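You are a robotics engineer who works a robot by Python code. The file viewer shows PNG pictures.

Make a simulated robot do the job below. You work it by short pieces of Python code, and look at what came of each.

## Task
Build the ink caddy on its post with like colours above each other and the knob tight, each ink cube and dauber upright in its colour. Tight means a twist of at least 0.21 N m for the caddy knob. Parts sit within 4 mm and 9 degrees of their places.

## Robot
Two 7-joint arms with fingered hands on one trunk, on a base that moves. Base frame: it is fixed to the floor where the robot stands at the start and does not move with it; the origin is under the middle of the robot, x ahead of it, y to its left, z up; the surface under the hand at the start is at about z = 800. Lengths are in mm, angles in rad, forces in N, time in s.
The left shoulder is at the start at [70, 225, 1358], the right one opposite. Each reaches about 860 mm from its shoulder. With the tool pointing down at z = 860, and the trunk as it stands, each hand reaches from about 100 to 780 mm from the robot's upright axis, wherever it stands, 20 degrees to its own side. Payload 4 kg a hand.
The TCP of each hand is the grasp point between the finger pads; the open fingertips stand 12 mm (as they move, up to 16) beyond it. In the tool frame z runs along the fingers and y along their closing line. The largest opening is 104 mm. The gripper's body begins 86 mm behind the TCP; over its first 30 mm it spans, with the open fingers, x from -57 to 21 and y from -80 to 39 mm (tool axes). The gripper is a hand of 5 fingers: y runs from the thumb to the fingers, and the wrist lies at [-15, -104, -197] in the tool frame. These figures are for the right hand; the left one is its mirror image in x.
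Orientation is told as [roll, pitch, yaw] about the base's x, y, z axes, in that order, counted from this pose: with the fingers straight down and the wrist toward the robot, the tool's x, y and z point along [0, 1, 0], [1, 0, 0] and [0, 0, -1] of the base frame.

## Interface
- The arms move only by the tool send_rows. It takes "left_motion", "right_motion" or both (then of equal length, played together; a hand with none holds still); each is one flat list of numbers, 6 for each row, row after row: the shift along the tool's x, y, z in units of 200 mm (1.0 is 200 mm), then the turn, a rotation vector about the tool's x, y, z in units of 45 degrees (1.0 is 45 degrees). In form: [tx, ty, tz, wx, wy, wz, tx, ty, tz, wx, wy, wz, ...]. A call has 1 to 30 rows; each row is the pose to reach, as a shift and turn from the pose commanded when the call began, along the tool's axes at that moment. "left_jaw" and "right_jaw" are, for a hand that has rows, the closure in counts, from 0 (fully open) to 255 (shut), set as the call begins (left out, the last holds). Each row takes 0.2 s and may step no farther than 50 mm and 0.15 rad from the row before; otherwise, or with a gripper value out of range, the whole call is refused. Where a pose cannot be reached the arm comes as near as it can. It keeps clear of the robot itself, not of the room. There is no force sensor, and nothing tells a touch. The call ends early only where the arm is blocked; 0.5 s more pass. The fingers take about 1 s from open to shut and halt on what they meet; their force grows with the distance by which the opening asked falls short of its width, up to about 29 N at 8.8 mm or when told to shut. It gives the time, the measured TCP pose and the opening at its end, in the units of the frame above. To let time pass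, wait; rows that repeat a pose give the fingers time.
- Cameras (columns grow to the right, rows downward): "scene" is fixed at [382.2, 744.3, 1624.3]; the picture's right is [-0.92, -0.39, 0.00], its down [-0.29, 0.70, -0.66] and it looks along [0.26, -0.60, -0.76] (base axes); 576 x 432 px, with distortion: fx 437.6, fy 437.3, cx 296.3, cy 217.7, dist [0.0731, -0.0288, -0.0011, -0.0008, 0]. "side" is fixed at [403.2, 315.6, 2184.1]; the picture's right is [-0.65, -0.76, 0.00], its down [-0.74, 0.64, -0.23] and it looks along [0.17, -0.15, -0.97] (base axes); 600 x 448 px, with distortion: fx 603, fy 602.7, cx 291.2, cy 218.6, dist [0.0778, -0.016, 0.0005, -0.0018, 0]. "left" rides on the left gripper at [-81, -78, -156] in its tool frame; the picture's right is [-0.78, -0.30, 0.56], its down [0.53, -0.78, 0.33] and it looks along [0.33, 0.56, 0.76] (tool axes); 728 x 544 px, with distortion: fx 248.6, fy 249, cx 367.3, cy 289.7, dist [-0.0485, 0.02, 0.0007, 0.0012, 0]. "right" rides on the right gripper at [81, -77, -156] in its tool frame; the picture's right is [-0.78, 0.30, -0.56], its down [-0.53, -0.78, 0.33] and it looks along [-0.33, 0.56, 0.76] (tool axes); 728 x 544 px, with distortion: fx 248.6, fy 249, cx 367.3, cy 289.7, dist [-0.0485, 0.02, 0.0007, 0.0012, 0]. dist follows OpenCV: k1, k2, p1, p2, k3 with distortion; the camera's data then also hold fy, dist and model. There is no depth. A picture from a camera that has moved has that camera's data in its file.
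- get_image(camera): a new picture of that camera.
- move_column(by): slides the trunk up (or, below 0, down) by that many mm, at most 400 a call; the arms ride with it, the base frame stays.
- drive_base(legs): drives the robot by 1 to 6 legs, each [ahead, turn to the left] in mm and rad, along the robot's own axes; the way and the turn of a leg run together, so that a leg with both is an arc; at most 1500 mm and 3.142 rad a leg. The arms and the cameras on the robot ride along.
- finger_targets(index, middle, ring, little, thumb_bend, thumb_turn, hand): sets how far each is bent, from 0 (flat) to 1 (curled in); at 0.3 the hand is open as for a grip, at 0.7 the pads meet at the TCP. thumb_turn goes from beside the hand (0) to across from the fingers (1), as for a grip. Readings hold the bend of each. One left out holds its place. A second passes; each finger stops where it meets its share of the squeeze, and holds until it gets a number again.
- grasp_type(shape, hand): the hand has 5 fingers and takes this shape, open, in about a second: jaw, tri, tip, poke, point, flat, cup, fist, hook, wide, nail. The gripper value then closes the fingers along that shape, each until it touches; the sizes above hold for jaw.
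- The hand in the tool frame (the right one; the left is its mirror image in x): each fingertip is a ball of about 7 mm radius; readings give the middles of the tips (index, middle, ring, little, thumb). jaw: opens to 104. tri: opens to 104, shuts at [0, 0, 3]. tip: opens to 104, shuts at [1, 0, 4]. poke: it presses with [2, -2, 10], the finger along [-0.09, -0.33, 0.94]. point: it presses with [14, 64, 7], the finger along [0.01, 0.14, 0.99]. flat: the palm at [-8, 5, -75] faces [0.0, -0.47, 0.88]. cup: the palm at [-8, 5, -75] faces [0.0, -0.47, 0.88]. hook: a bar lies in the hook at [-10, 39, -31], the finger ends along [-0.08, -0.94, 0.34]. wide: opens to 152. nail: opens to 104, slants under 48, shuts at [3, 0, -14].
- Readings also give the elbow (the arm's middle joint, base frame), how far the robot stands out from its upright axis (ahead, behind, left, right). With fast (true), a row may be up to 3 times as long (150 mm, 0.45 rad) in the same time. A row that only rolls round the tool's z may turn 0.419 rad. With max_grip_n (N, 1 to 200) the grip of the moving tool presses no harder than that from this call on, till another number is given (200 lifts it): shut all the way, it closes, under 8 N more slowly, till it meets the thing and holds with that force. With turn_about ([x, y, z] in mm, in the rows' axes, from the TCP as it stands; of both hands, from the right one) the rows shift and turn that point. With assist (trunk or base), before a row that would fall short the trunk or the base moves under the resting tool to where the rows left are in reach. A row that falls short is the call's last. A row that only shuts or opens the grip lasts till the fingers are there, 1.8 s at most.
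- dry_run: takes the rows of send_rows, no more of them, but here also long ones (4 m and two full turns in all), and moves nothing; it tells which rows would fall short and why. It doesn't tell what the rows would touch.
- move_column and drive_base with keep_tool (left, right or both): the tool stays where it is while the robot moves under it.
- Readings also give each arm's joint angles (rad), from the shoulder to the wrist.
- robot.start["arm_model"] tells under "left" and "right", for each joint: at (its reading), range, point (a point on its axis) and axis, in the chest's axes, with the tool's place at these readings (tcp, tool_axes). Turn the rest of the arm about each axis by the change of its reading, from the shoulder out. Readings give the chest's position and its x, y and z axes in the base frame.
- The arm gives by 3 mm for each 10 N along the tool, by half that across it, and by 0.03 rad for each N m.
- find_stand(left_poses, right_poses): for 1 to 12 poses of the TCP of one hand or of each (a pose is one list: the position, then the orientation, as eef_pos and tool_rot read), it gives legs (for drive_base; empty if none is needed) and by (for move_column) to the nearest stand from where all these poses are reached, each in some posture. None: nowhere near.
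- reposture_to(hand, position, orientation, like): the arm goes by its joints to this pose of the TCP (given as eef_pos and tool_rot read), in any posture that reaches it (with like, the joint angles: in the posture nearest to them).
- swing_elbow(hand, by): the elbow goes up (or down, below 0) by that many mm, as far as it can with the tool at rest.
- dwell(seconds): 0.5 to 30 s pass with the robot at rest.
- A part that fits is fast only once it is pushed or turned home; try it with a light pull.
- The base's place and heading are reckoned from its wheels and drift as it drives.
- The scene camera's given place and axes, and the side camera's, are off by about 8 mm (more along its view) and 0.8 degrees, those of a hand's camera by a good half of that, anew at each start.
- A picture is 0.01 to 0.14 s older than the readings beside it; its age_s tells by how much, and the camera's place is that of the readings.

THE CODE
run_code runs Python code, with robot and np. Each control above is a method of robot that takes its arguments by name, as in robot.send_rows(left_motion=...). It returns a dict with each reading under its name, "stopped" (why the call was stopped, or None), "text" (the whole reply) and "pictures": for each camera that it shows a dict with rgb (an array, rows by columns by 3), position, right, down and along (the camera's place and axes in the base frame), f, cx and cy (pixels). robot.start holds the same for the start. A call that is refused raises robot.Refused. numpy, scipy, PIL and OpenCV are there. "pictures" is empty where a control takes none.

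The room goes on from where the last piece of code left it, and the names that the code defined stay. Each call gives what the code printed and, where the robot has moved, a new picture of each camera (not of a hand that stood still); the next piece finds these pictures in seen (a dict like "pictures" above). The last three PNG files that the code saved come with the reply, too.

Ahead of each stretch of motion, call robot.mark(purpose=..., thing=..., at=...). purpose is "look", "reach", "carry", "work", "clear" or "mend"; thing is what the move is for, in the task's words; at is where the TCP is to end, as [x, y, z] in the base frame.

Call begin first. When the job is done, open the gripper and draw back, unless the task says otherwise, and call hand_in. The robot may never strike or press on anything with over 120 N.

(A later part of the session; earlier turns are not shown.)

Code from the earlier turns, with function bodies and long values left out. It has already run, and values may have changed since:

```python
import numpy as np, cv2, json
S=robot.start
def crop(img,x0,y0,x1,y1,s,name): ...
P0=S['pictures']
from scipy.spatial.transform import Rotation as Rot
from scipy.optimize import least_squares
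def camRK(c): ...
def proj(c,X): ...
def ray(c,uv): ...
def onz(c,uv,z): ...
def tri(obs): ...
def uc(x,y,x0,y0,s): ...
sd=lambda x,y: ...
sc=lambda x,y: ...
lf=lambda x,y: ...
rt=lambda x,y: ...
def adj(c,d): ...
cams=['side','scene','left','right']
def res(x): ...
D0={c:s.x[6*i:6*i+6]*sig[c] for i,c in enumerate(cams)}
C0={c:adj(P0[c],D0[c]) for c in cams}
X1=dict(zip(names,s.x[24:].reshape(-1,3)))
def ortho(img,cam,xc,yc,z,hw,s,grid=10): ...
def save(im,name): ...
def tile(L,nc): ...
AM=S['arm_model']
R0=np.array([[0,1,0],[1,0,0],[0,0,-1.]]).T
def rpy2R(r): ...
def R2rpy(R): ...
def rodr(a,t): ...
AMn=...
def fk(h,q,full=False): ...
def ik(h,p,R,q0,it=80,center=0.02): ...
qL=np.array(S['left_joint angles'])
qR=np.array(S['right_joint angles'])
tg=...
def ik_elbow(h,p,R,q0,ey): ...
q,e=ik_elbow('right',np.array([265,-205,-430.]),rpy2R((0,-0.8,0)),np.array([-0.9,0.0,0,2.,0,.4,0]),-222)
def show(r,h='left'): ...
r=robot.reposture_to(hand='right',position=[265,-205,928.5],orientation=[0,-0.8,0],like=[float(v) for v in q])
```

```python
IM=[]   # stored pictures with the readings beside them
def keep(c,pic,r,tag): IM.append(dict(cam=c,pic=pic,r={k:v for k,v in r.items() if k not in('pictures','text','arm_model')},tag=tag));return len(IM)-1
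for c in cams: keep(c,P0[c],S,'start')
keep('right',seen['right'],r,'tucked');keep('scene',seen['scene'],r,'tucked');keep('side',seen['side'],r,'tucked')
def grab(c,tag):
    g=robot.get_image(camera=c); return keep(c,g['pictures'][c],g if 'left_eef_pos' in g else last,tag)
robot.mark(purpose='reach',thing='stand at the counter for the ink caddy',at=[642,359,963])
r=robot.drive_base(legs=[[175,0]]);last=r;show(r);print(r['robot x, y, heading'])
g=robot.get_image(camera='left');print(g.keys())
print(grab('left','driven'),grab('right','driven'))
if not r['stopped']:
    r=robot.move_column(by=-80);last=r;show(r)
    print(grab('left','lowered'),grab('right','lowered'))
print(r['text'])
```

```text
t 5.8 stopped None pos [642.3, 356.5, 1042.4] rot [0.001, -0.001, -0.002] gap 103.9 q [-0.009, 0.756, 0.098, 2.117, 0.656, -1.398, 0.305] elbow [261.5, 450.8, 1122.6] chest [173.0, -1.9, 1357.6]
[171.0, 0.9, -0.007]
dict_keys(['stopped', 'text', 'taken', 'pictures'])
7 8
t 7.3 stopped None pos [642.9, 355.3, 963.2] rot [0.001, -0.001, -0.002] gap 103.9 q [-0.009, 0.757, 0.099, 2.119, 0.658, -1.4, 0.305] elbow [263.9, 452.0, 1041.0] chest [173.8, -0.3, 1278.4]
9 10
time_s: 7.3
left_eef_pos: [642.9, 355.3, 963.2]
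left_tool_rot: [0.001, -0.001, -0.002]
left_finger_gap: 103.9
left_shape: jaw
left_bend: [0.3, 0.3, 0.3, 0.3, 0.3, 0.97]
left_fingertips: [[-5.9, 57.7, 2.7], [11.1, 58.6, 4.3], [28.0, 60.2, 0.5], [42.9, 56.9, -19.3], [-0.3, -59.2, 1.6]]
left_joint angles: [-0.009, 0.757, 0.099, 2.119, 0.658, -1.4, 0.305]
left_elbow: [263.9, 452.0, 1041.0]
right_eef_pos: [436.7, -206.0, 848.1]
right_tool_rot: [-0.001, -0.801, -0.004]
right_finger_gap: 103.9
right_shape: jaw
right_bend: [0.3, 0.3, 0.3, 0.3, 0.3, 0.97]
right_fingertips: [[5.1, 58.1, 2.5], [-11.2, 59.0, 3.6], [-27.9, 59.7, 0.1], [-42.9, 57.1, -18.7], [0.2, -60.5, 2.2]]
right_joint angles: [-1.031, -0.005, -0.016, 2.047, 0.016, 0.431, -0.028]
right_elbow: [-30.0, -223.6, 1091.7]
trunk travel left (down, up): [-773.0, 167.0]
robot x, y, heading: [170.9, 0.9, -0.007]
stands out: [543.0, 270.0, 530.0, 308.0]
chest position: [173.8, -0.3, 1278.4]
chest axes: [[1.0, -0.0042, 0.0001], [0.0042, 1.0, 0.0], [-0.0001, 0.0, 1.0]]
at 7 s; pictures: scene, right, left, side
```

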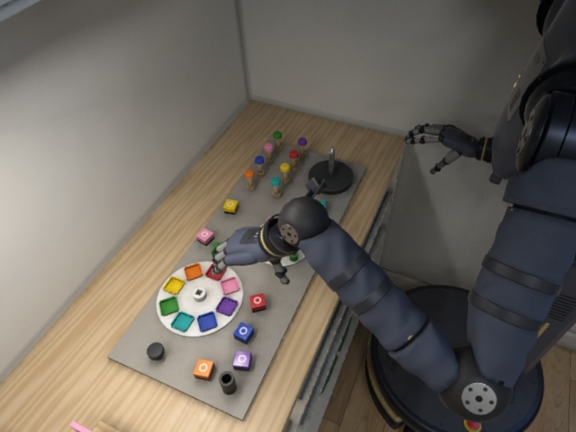

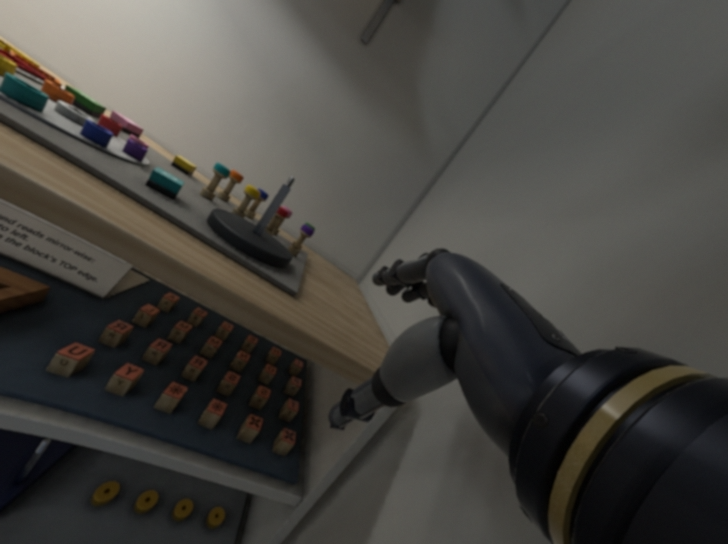

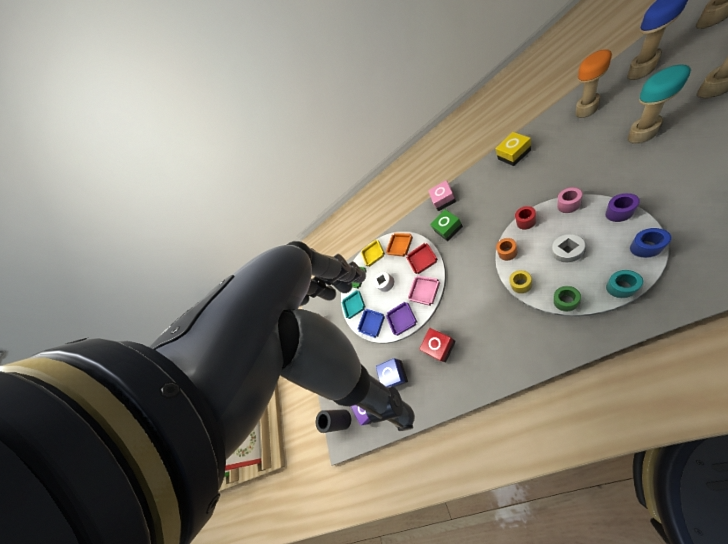

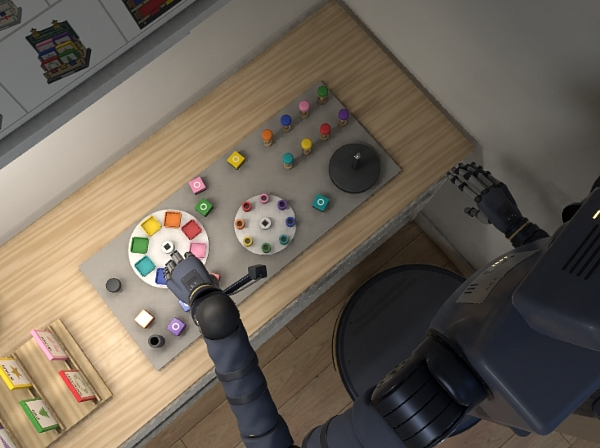

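```python
for i,m in enumerate(IM):
    if m['cam'] in('left','right'):
        h=m['cam'];R,p,K,d=camRK(m['pic']);Rt=rpy2R(m['r'][h+'_tool_rot']);pt=np.array(m['r'][h+'_eef_pos'])
        print(i,h,m['tag'],p,'in tool',Rt.T@(p-pt),Rot.from_matrix(R@Rt).as_rotvec()*1000)
def vview(img,cam,X,hw,s,hh=None):
    # upright view on a vertical plane through X facing the camera
    R,p,K,d=camRK(cam) if isinstance(cam,dict) else cam
    hh=hh or hw
    X=np.array(X,float);v=X-p;v[2]=0;v/=np.linalg.norm(v);e=np.array([v[1],-v[0],0])
    n=int(2*hw*s);m=int(2*hh*s);u=(np.arange(n)+.5)/s-hw;w=(np.arange(m)+.5)/s-hh
    U,W=np.meshgrid(u,-w);Pp=X+U.reshape(-1,1)*e+W.reshape(-1,1)*np.array([0,0,1.])
    uv=proj((R,p,K,d),Pp).astype(np.float32).reshape(m,n,2)
    o=cv2.remap(img,uv[...,0],uv[...,1],cv2.INTER_CUBIC)
    for g in np.arange(np.ceil((X[2]-hh)/10)*10,X[2]+hh,10):
        r=int((X[2]+hh-g)*s);cv2.line(o,(0,r),(8,r),(255,255,0),1);cv2.putText(o,str(int(g)),(10,r+4),0,0.35,(255,255,0),1)
    for g in np.arange(np.ceil(-hw/10)*10,hw,10):
        r=int((hw+g)*s);cv2.line(o,(r,0),(r,8),(255,255,0),1);cv2.putText(o,str(int(g)),(r-8,20),0,0.35,(255,255,0),1)
    return o
def gam(im,g=0.6): return (255*(im/255.)**g).astype(np.uint8)
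save(gam(tile([vview(IM[i]['pic']['rgb'],IM[i]['pic'],(649,-75,860),70,4.5) for i in (10,8,4)]+[vview(P0['scene']['rgb'],C0['scene'],(649,-75,860),70,4.5)],2)),'a.png')
crop(IM[9]['pic']['rgb'],300,120,700,450,3.4,'b.png')
crop(IM[7]['pic']['rgb'],300,0,728,400,3.2,'c.png')
```

```text
2 left start [ 390.4  277.8 1198.8] in tool [ -80.74  -76.2  -156.18] [ 671.75  672.32 2508.71]
3 right start [ 403.   -10.4 1276.9] in tool [  81.02  -79.04 -155.72] [  673.9   -673.2  -2506.18]
4 right tucked [  98.4 -125.   982. ] in tool [  80.31  -77.48 -156.4 ] [  676.04  -668.46 -2505.42]
7 left driven [ 567.   274.  1197.9] in tool [ -82.49  -74.98 -155.66] [ 669.86  671.1  2504.42]
8 right driven [ 271.3 -124.8  981.1] in tool [  80.68  -77.63 -156.61] [  672.66  -671.52 -2508.22]
9 left lowered [ 565.5  274.6 1119.9] in tool [ -80.7   -77.08 -156.86] [ 671.45  672.53 2505.87]
10 right lowered [ 270.9 -124.6  902. ] in tool [  80.58  -76.92 -156.88] [  674.44  -671.75 -2508.6 ]
at 7 s; pictures: a.png, b.png, c.png
```

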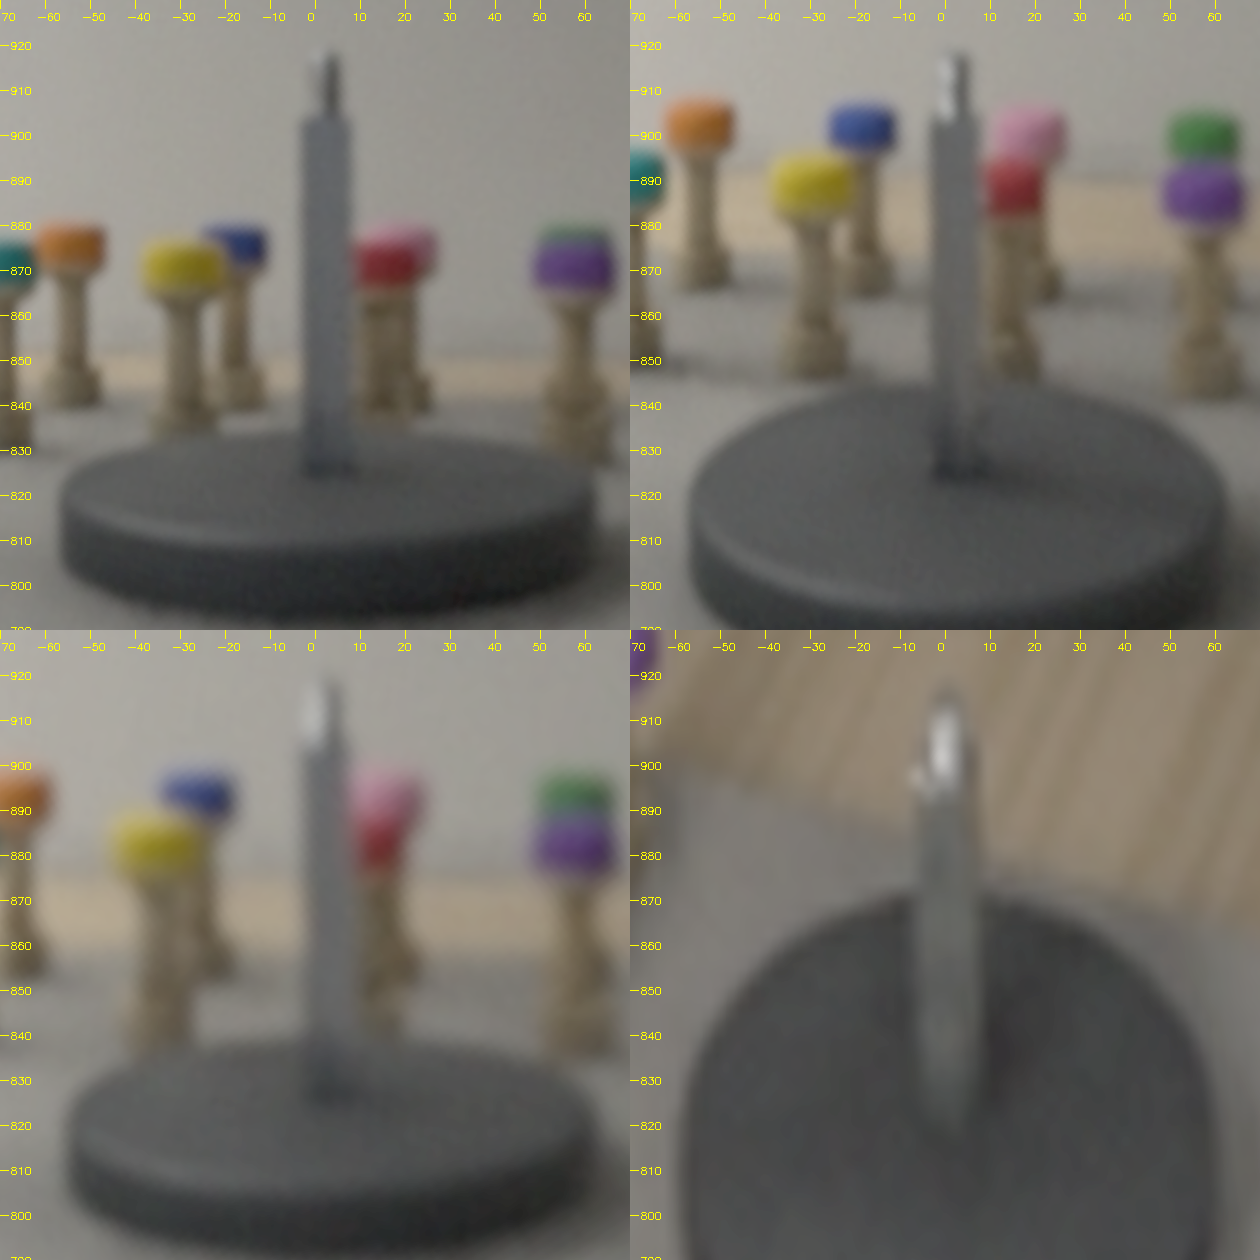

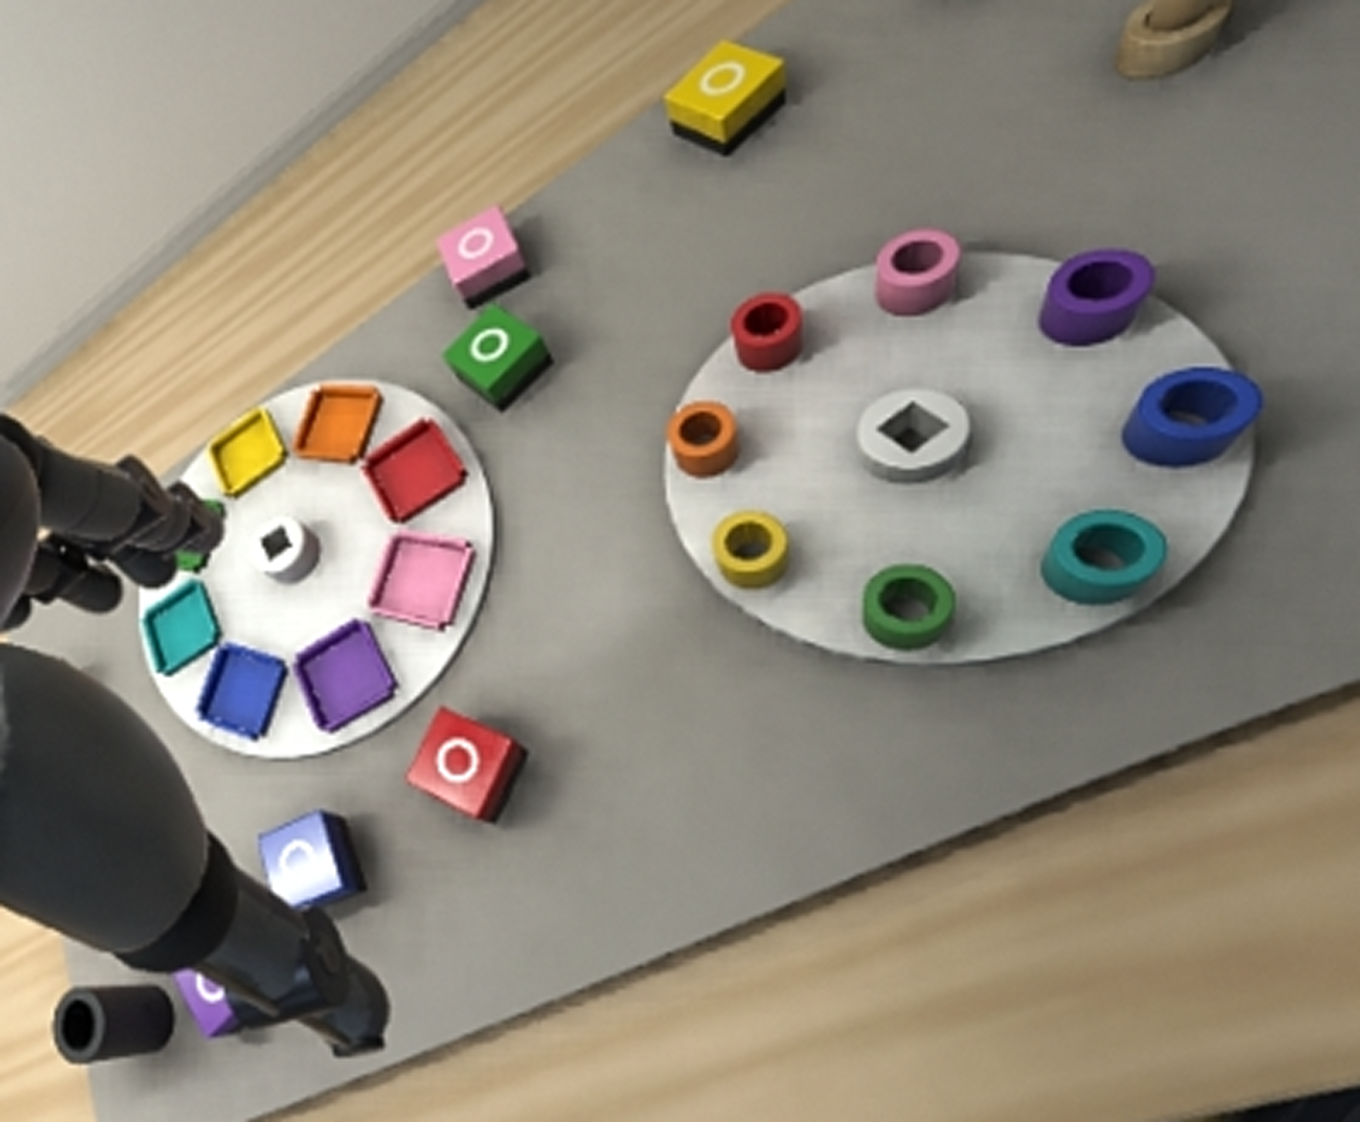

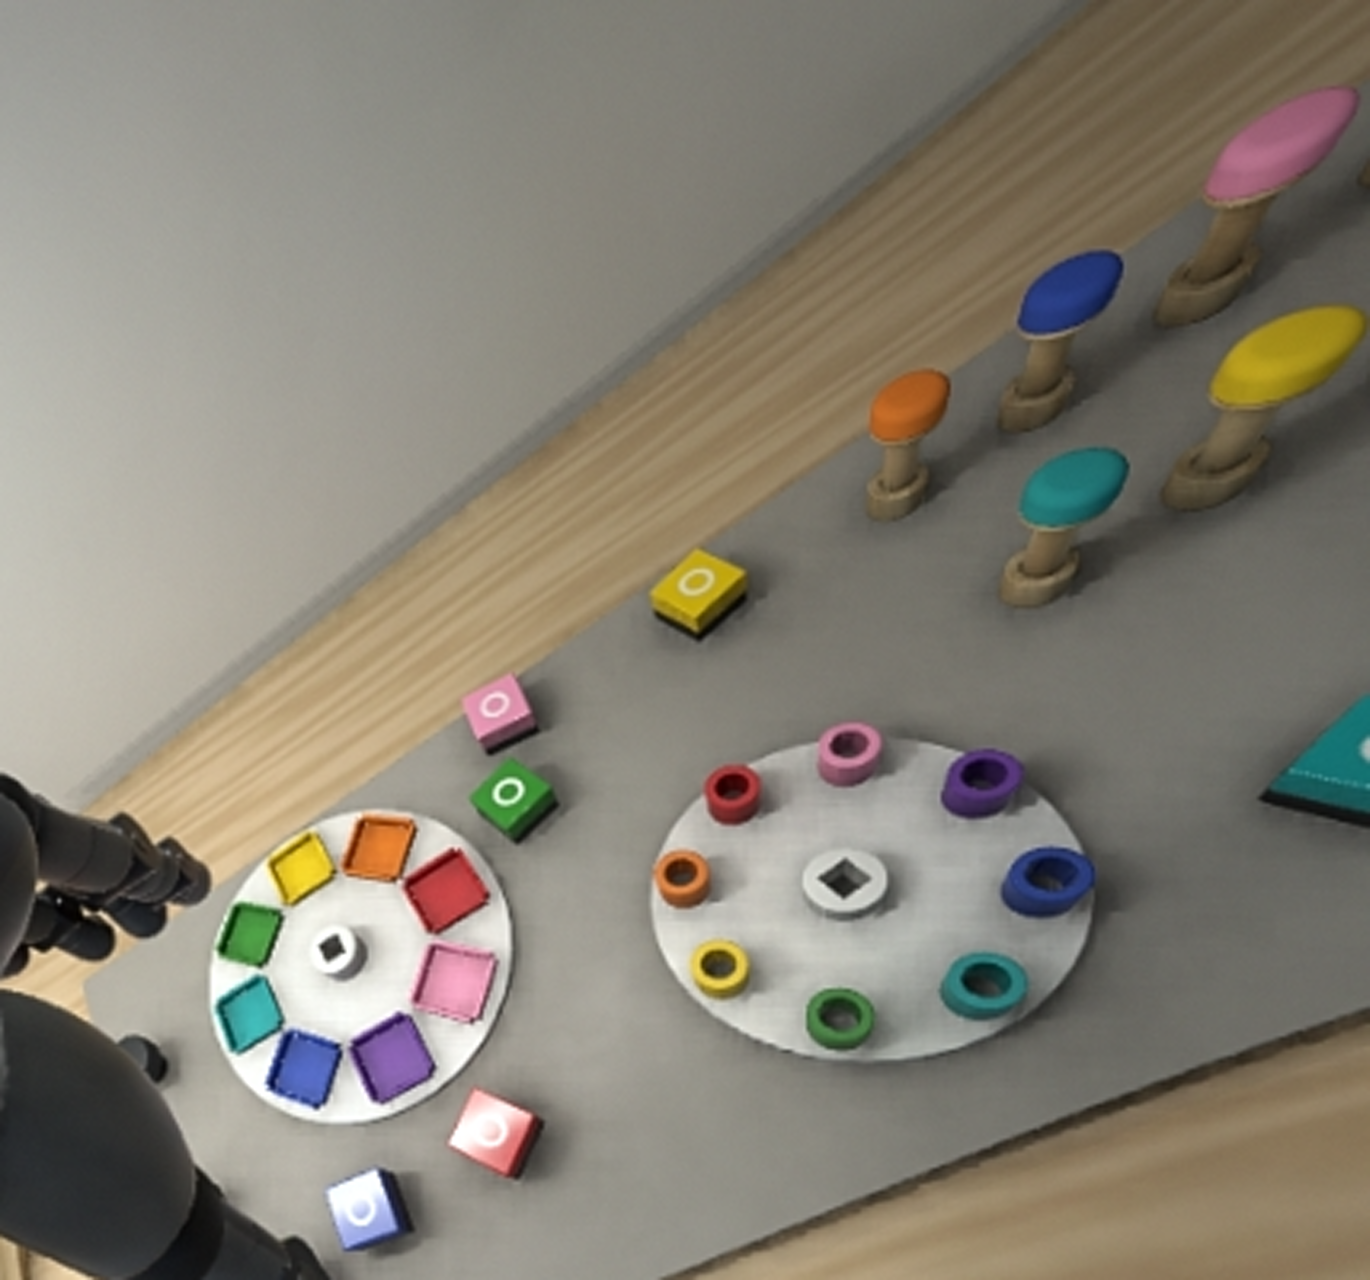

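```python
from scipy.ndimage import map_coordinates
def samp(img,uv):
    f=img.astype(np.float32)
    sh=uv.shape[:-1];u=uv.reshape(-1,1,2).astype(np.float32)
    o=[cv2.remap(f,u[i:i+30000,:,0],u[i:i+30000,:,1],cv2.INTER_CUBIC,borderMode=cv2.BORDER_REPLICATE) for i in range(0,len(u),30000)]
    return np.concatenate(o).reshape(*sh,3)
def emeas(img,cam,P,T,N,pol,r):
    # P points, T tangents, N outward normals (3D); pol +1: brighter outward, -1 darker outward, 0 any colour change
    u=proj(cam,P);t=proj(cam,P+0.05*T)-u;t/=np.linalg.norm(t,axis=1,keepdims=True)+1e-12
    n=np.stack([t[:,1],-t[:,0]],1);n*=np.sign(((proj(cam,P+0.05*N)-u)*n).sum(1)+1e-12)[:,None]
    s=np.arange(-r-.5,r+.501,.125)
    v=sum(samp(img,u[:,None]+s[None,:,None]*n[:,None]+k*t[:,None]) for k in(-.6,0,.6))/3
    g=v[:,8:]-v[:,:-8];sm=s[4:-4]
    m=np.where(pol[:,None]==0,np.linalg.norm(g,axis=2),pol[:,None]*g.sum(2)/1.732)
    w=m*np.exp(-0.5*(sm/(1.2*r))**2)
    loc=np.zeros_like(m,bool);loc[:,1:-1]=(m[:,1:-1]>=m[:,:-2])&(m[:,1:-1]>=m[:,2:])
    i=np.argmax(np.where(loc,w,-1e9),1);ok=loc.any(1);idx=np.arange(len(P));mx=m[idx,i]
    ww=np.clip(m-0.75*mx[:,None],0,None)*(np.abs(sm[None]-sm[i][:,None])<1.0)
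    off=(ww*sm).sum(1)/(ww.sum(1)+1e-9)
    H,W=img.shape[:2];ok&=(u[:,0]>2)&(u[:,0]<W-3)&(u[:,1]>2)&(u[:,1]<H-3)&(mx>5)
    return u+off[:,None]*n,n,np.where(ok,np.minimum(mx/25,1),0)
def circ(x,y,z,r,pol=0,n=32,a0=0,a1=2*np.pi):
    a=a0+(np.arange(n)+.5)/n*(a1-a0);N=np.stack([np.cos(a),np.sin(a),0*a],1)
    return np.array([x,y,z])+r*N,np.stack([-np.sin(a),np.cos(a),0*a],1),N,np.full(n,pol)
def sq(x,y,z,a,yaw,pol=0,n=8,sides=(0,1,2,3),fr=0.75):
    P=[];T=[];N=[]
    for k in sides:
        b=yaw+k*np.pi/2;nn=np.array([np.cos(b),np.sin(b),0]);t=np.array([-np.sin(b),np.cos(b),0])
        P.append(np.array([x,y,z])+nn*a/2+np.linspace(-fr,fr,n)[:,None]*t*a/2);T.append(np.tile(t,(n,1)));N.append(np.tile(nn,(n,1)))
    return np.vstack(P),np.vstack(T),np.vstack(N),np.full(n*len(sides),pol)
def cat(*L): return tuple(np.concatenate([l[i] for l in L]) for i in range(4))
def efit(views,model,p0,rs=(3,2,1.2),prior=None,mask=None):
    # views: list of (img,cam[,mask]); model(p,cam)->P,T,N,pol
    p=np.array(p0,float)
    for r in rs:
        M=[]
        for v in views:
            P,T,N,pol=model(p,v[1]);q,n,w=emeas(v[0],v[1],P,T,N,pol,r)
            if len(v)>2 and v[2] is not None:
                u=np.round(proj(v[1],P)).astype(int);w=w*~v[2][np.clip(u[:,1],0,v[2].shape[0]-1),np.clip(u[:,0],0,v[2].shape[1]-1)]
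            M.append((q,n,w))
        def f(x):
            o=[w*((proj(v[1],model(x,v[1])[0])-q)*n).sum(1) for v,(q,n,w) in zip(views,M)]
            o.append((x-np.array(p0))/(np.array(prior) if prior is not None else 1e3)*0.15)
            return np.concatenate(o)
        s=least_squares(f,p,loss='cauchy',f_scale=0.3 if r<1.5 else 0.7);p=s.x
    w=np.concatenate([m[2] for m in M]);e=np.abs(s.fun[:len(w)])/(w+1e-9)
    return p,float(((e<0.5)&(w>0)).mean()),float(np.median(e[w>0])) if (w>0).any() else 9
def overlay(img,cam,Ps,s=6,pad=14,size=None,g=1):
    u=proj(cam,Ps);c=(u.min(0)+u.max(0))/2;hw=(u.max(0)-u.min(0)).max()/2+pad
    if size: s=size/(2*hw)
    n=size or int(2*hw*s);A=np.array([[s,0,-(c[0]-hw)*s],[0,s,-(c[1]-hw)*s]])
    o=cv2.warpAffine(gam(img,g) if g!=1 else img,A,(n,n),flags=cv2.INTER_CUBIC)
    for a in u@A[:,:2].T+A[:,2]: cv2.circle(o,(int(a[0]*8),int(a[1]*8)),10,(255,0,255),-1,cv2.LINE_AA,3)
    return o
COL=['red','orange','yellow','green','teal','blue','purple','pink']
# left mount correction from the first adjustment
def camI(i):
    m=IM[i]
    return m['C'] if 'C' in m else adj(m['pic'],D0[m['cam']])
def featfit(i,k,X,rs=(3,2,1.2)):
    img=IM[i]['pic']['rgb'];C=camI(i);z=X[2]
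    if k.startswith('c_'): md=lambda p,c:cat(circ(p[0],p[1],z,p[2],-1),circ(p[0],p[1],z,p[3],1));p0=[X[0],X[1],8,5];pr=[50,50,.2,.2]
    elif k.startswith('u_'): md=lambda p,c:cat(circ(p[0],p[1],z,p[2],1));p0=[X[0],X[1],6.5];pr=[50,50,.1]
    elif k.startswith('hub'): md=lambda p,c:sq(p[0],p[1],z,p[2],p[3],1);p0=[X[0],X[1],12.5,{'hubL':-.015,'hubS':.13}[k]];pr=[50,50,.2,.02]
    elif k=='spacer': md=lambda p,c:circ(p[0],p[1],z,p[2],1);p0=[X[0],X[1],8.5];pr=[50,50,.2]
    p,inl,med=efit([(img,C)],md,p0,rs,pr)
    return p,inl,med,md(p,C)[0]
L=[]
for i in (7,9):
    for k in ['c_yellow','c_pink','c_green','c_red','hubL','hubS']+['u_'+c for c in COL]:
        p,inl,med,Ps=featfit(i,k,X1[k],(5,3,2,1.2));print(i,k,p,p[:2]-X1[k][:2],round(inl,2),round(med,2));L.append(overlay(IM[i]['pic']['rgb'],camI(i),Ps,size=190,pad=8))
save(tile(L,7),'a.png')
```

```text
7 c_yellow [842.91 121.97   7.76   4.67] [-0.62 -3.68] 1.0 0.06
7 c_pink [853.18 230.68   7.73   4.58] [-0.03 -3.55] 1.0 0.05
7 c_green [801.93 252.02   7.78   4.65] [ 0.06 -3.13] 1.0 0.04
7 c_red [657.43 343.82   7.82   4.65] [ 0.14 -2.54] 0.73 0.17
7 hubL [782.16 372.89  12.48  -0.02] [ 0.34 -2.92] 1.0 0.05
7 hubS [680.39 168.89  12.7    0.12] [-0.78 -2.24] 1.0 0.03
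7 u_red [738.32 176.25   6.46] [-0.81 -2.22] 1.0 0.07
7 u_orange [716.15 214.93   6.48] [-0.54 -2.23] 1.0 0.05
7 u_yellow [673.17 226.69   6.42] [-0.2 -2.2] 1.0 0.04
7 u_green [636.53 205.16   8.59] [ 1.6  -1.36] 0.53 0.22
7 u_teal [622.76 161.55   6.55] [-0.42 -1.77] 1.0 0.07
7 u_blue [647.31 122.79   8.11] [ 2.   -1.49] 0.56 0.21
7 u_purple [687.86 111.1    6.53] [-0.85 -1.88] 1.0 0.06
7 u_pink [726.68 133.22   6.41] [-0.65 -2.27] 1.0 0.04
9 c_yellow [842.59 122.74   7.71   4.82] [-0.95 -2.9 ] 1.0 0.09
9 c_pink [852.72 231.42   7.76   4.61] [-0.49 -2.8 ] 1.0 0.04
9 c_green [801.26 252.81   7.69   4.76] [-0.61 -2.34] 1.0 0.05
9 c_red [656.79 344.3    7.54   5.  ] [-0.5  -2.06] 1.0 0.08
9 hubL [781.32 373.5   12.4   -0.01] [-0.5  -2.32] 1.0 0.06
9 hubS [679.94 169.35  12.79   0.13] [-1.22 -1.78] 1.0 0.05
9 u_red [738.07 176.67   6.52] [-1.06 -1.8 ] 1.0 0.07
9 u_orange [715.83 215.4    6.49] [-0.85 -1.76] 1.0 0.05
9 u_yellow [672.68 227.06   6.56] [-0.69 -1.83] 1.0 0.04
9 u_green [634.02 204.86   6.67] [-0.91 -1.66] 0.97 0.11
9 u_teal [622.36 161.76   6.61] [-0.82 -1.55] 1.0 0.08
9 u_blue [647.06 122.42   8.18] [ 1.76 -1.86] 0.41 0.4
9 u_purple [687.73 111.4    6.5 ] [-0.98 -1.58] 1.0 0.05
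9 u_pink [726.43 133.64   6.44] [-0.89 -1.84] 1.0 0.03
at 7 s; pictures: a.png
```

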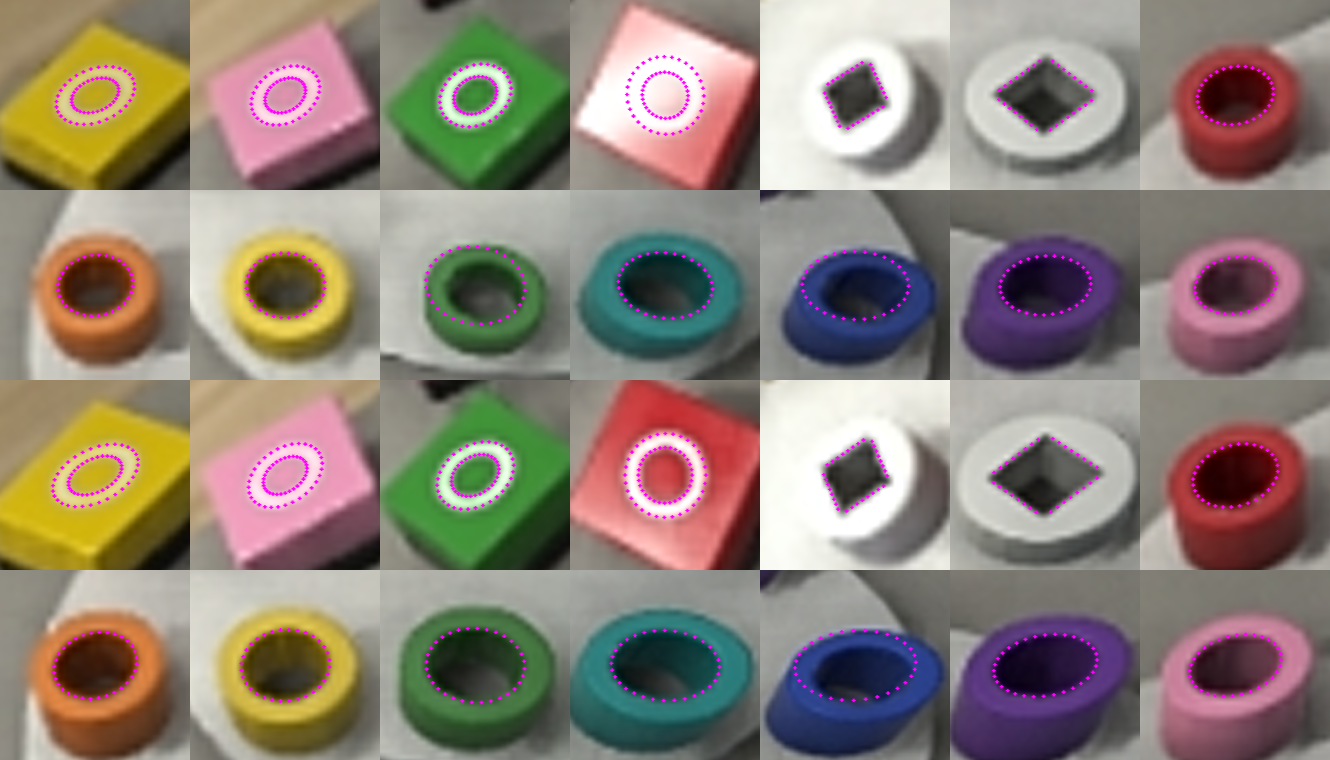

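```python
robot.mark(purpose='reach',thing='ink cubes (three-finger pinch)',at=[642,356,963])
r=robot.grasp_type(shape='tri',hand='left');last=r;print(r['text'])
i=grab('left','tri')
def toolcam(h='left',d=None):
    # camera in the tool frame
    Rn=Rot.from_rotvec(np.array([.672,.672,2.507])*([1,1,1] if h=='left' else [1,-1,-1])).as_matrix()
    pn=np.array([-81,-77.3,-156.3])*([1,1,1] if h=='left' else [-1,1,1])
    d=D0[h] if d is None else d
    _,_,K,ds=camRK(P0[h]);return Rot.from_rotvec(d[3:]).as_matrix()@Rn,pn+Rn.T@d[:3],K,ds
def ballpts(c,X,r,n=24):
    v=np.array(X)-c[1];v/=np.linalg.norm(v);a=np.cross(v,[0,0,1.]);a/=np.linalg.norm(a);b=np.cross(v,a);t=np.linspace(0,2*np.pi,n,endpoint=False)
    return X+r*(np.cos(t)[:,None]*a+np.sin(t)[:,None]*b)
tc=toolcam()
save(np.hstack([overlay(IM[j]['pic']['rgb'],tc,np.vstack([ballpts(tc,np.array(t),7) for t in IM[j]['r']['left_fingertips']]),size=700,g=.6) for j in (7,i)]),'a.png')
```

```text
time_s: 8.2
left_eef_pos: [642.7, 356.3, 961.8]
left_tool_rot: [0.001, -0.001, -0.002]
left_finger_gap: 101.8
left_shape: tri
left_bend: [0.31, 0.3, 0.92, 0.92, 0.3, 0.97]
left_fingertips: [[-9.1, 57.9, 2.9], [9.1, 59.2, 4.3], [25.0, -6.6, -49.6], [37.1, -8.1, -55.3], [-0.3, -59.2, 1.6]]
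left_joint angles: [-0.01, 0.757, 0.099, 2.119, 0.656, -1.398, 0.305]
left_elbow: [264.6, 451.2, 1039.2]
right_eef_pos: [436.9, -206.0, 847.9]
right_tool_rot: [-0.001, -0.801, -0.004]
right_finger_gap: 103.9
right_shape: jaw
right_bend: [0.3, 0.3, 0.3, 0.3, 0.3, 0.97]
right_fingertips: [[5.1, 58.1, 2.5], [-11.2, 59.0, 3.6], [-27.9, 59.7, 0.1], [-42.9, 57.1, -18.7], [0.2, -60.5, 2.2]]
right_joint angles: [-1.03, -0.003, -0.016, 2.046, 0.016, 0.431, -0.028]
right_elbow: [-30.0, -223.6, 1091.7]
trunk travel left (down, up): [-773.0, 167.0]
robot x, y, heading: [170.9, 0.9, -0.007]
stands out: [543.0, 270.0, 530.0, 308.0]
chest position: [174.0, -0.2, 1278.4]
chest axes: [[1.0, -0.0042, 0.0], [0.0042, 1.0, -0.0001], [0.0, 0.0001, 1.0]]
at 8 s; pictures: scene, side, a.png
```

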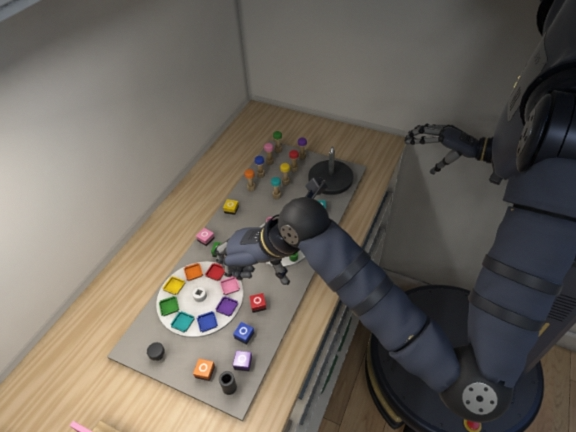

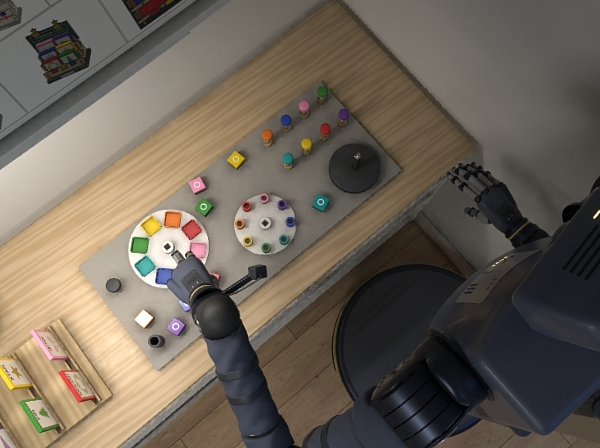

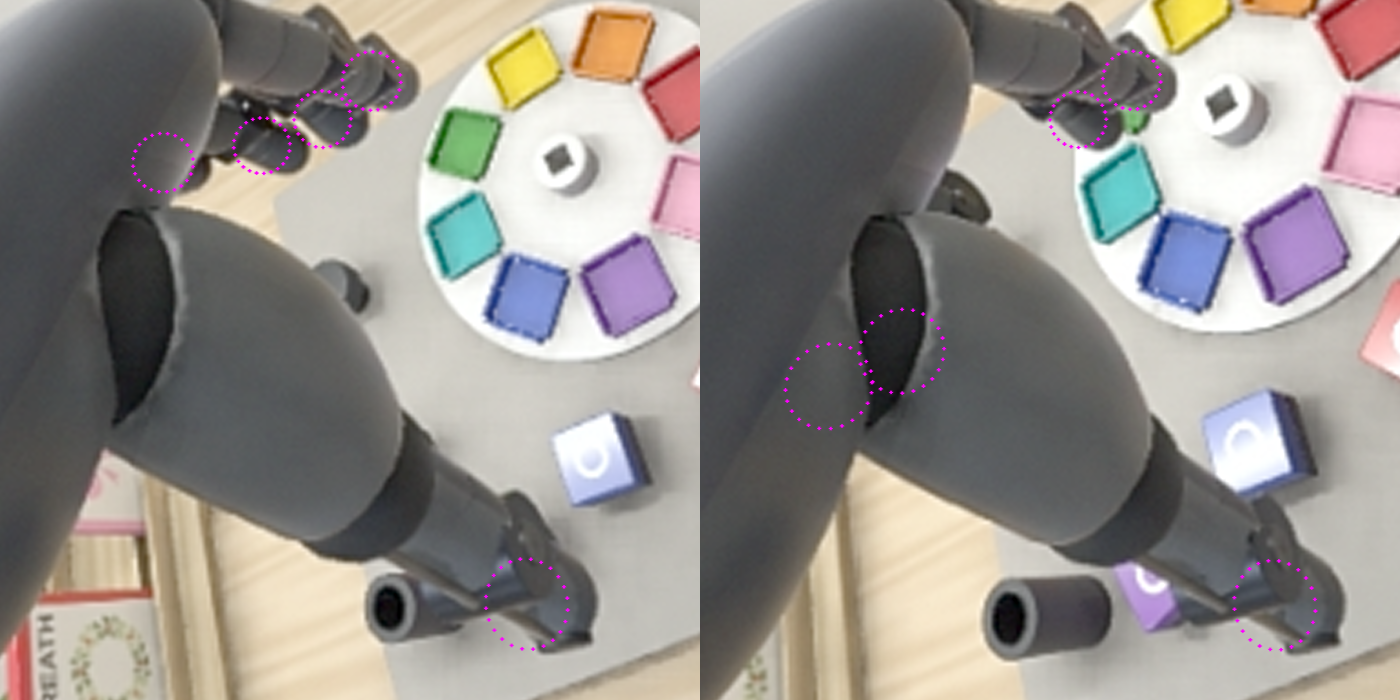

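```python
keep('scene',seen['scene'],last,'tri');keep('side',seen['side'],last,'tri')
pt=np.array([642.7,356,962.5]);Rt=rpy2R([0,0,-.002])
def toolplane(img,cam,x,s=5,yr=(-100,90),zr=(-130,30)):
    ys=np.arange(yr[0],yr[1],1/s);zs=np.arange(zr[0],zr[1],1/s);Y,Z=np.meshgrid(ys,zs)
    Pp=np.stack([np.full(Y.size,x),Y.ravel(),Z.ravel()],1)
    uv=proj(cam,Pp).astype(np.float32).reshape(*Y.shape,2);o=gam(cv2.remap(img,uv[...,0],uv[...,1],cv2.INTER_CUBIC))
    for g in range(yr[0],yr[1],10):
        c=int((g-yr[0])*s);cv2.line(o,(c,0),(c,o.shape[0] if g==0 else 8),(255,255,0),1);cv2.putText(o,str(g),(c-8,20),0,0.35,(255,255,0),1)
    for g in range(zr[0],zr[1],10):
        c=int((g-zr[0])*s);cv2.line(o,(0,c),(o.shape[1] if g==0 else 8,c),(255,255,0),1);cv2.putText(o,str(g),(10,c+4),0,0.35,(255,255,0),1)
    return o
def incam(C,pt,Rt): return (C[0]@Rt,Rt.T@(C[1]-pt),C[2],C[3])
save(np.hstack([toolplane(seen['scene']['rgb'],incam(C0['scene'],pt,Rt),x,3.6) for x in (26,40)]),'a.png')
save(toolplane(IM[11]['pic']['rgb'],tc,26,5),'b.png')
# right hand in side view (start picture), mirror plane of its index finger
save(toolplane(P0['scene']['rgb'],incam(C0['scene'],np.array([481,-91.5,1121]),R0),5,5),'c.png')
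```

```text
at 8 s; pictures: a.png, b.png, c.png
```

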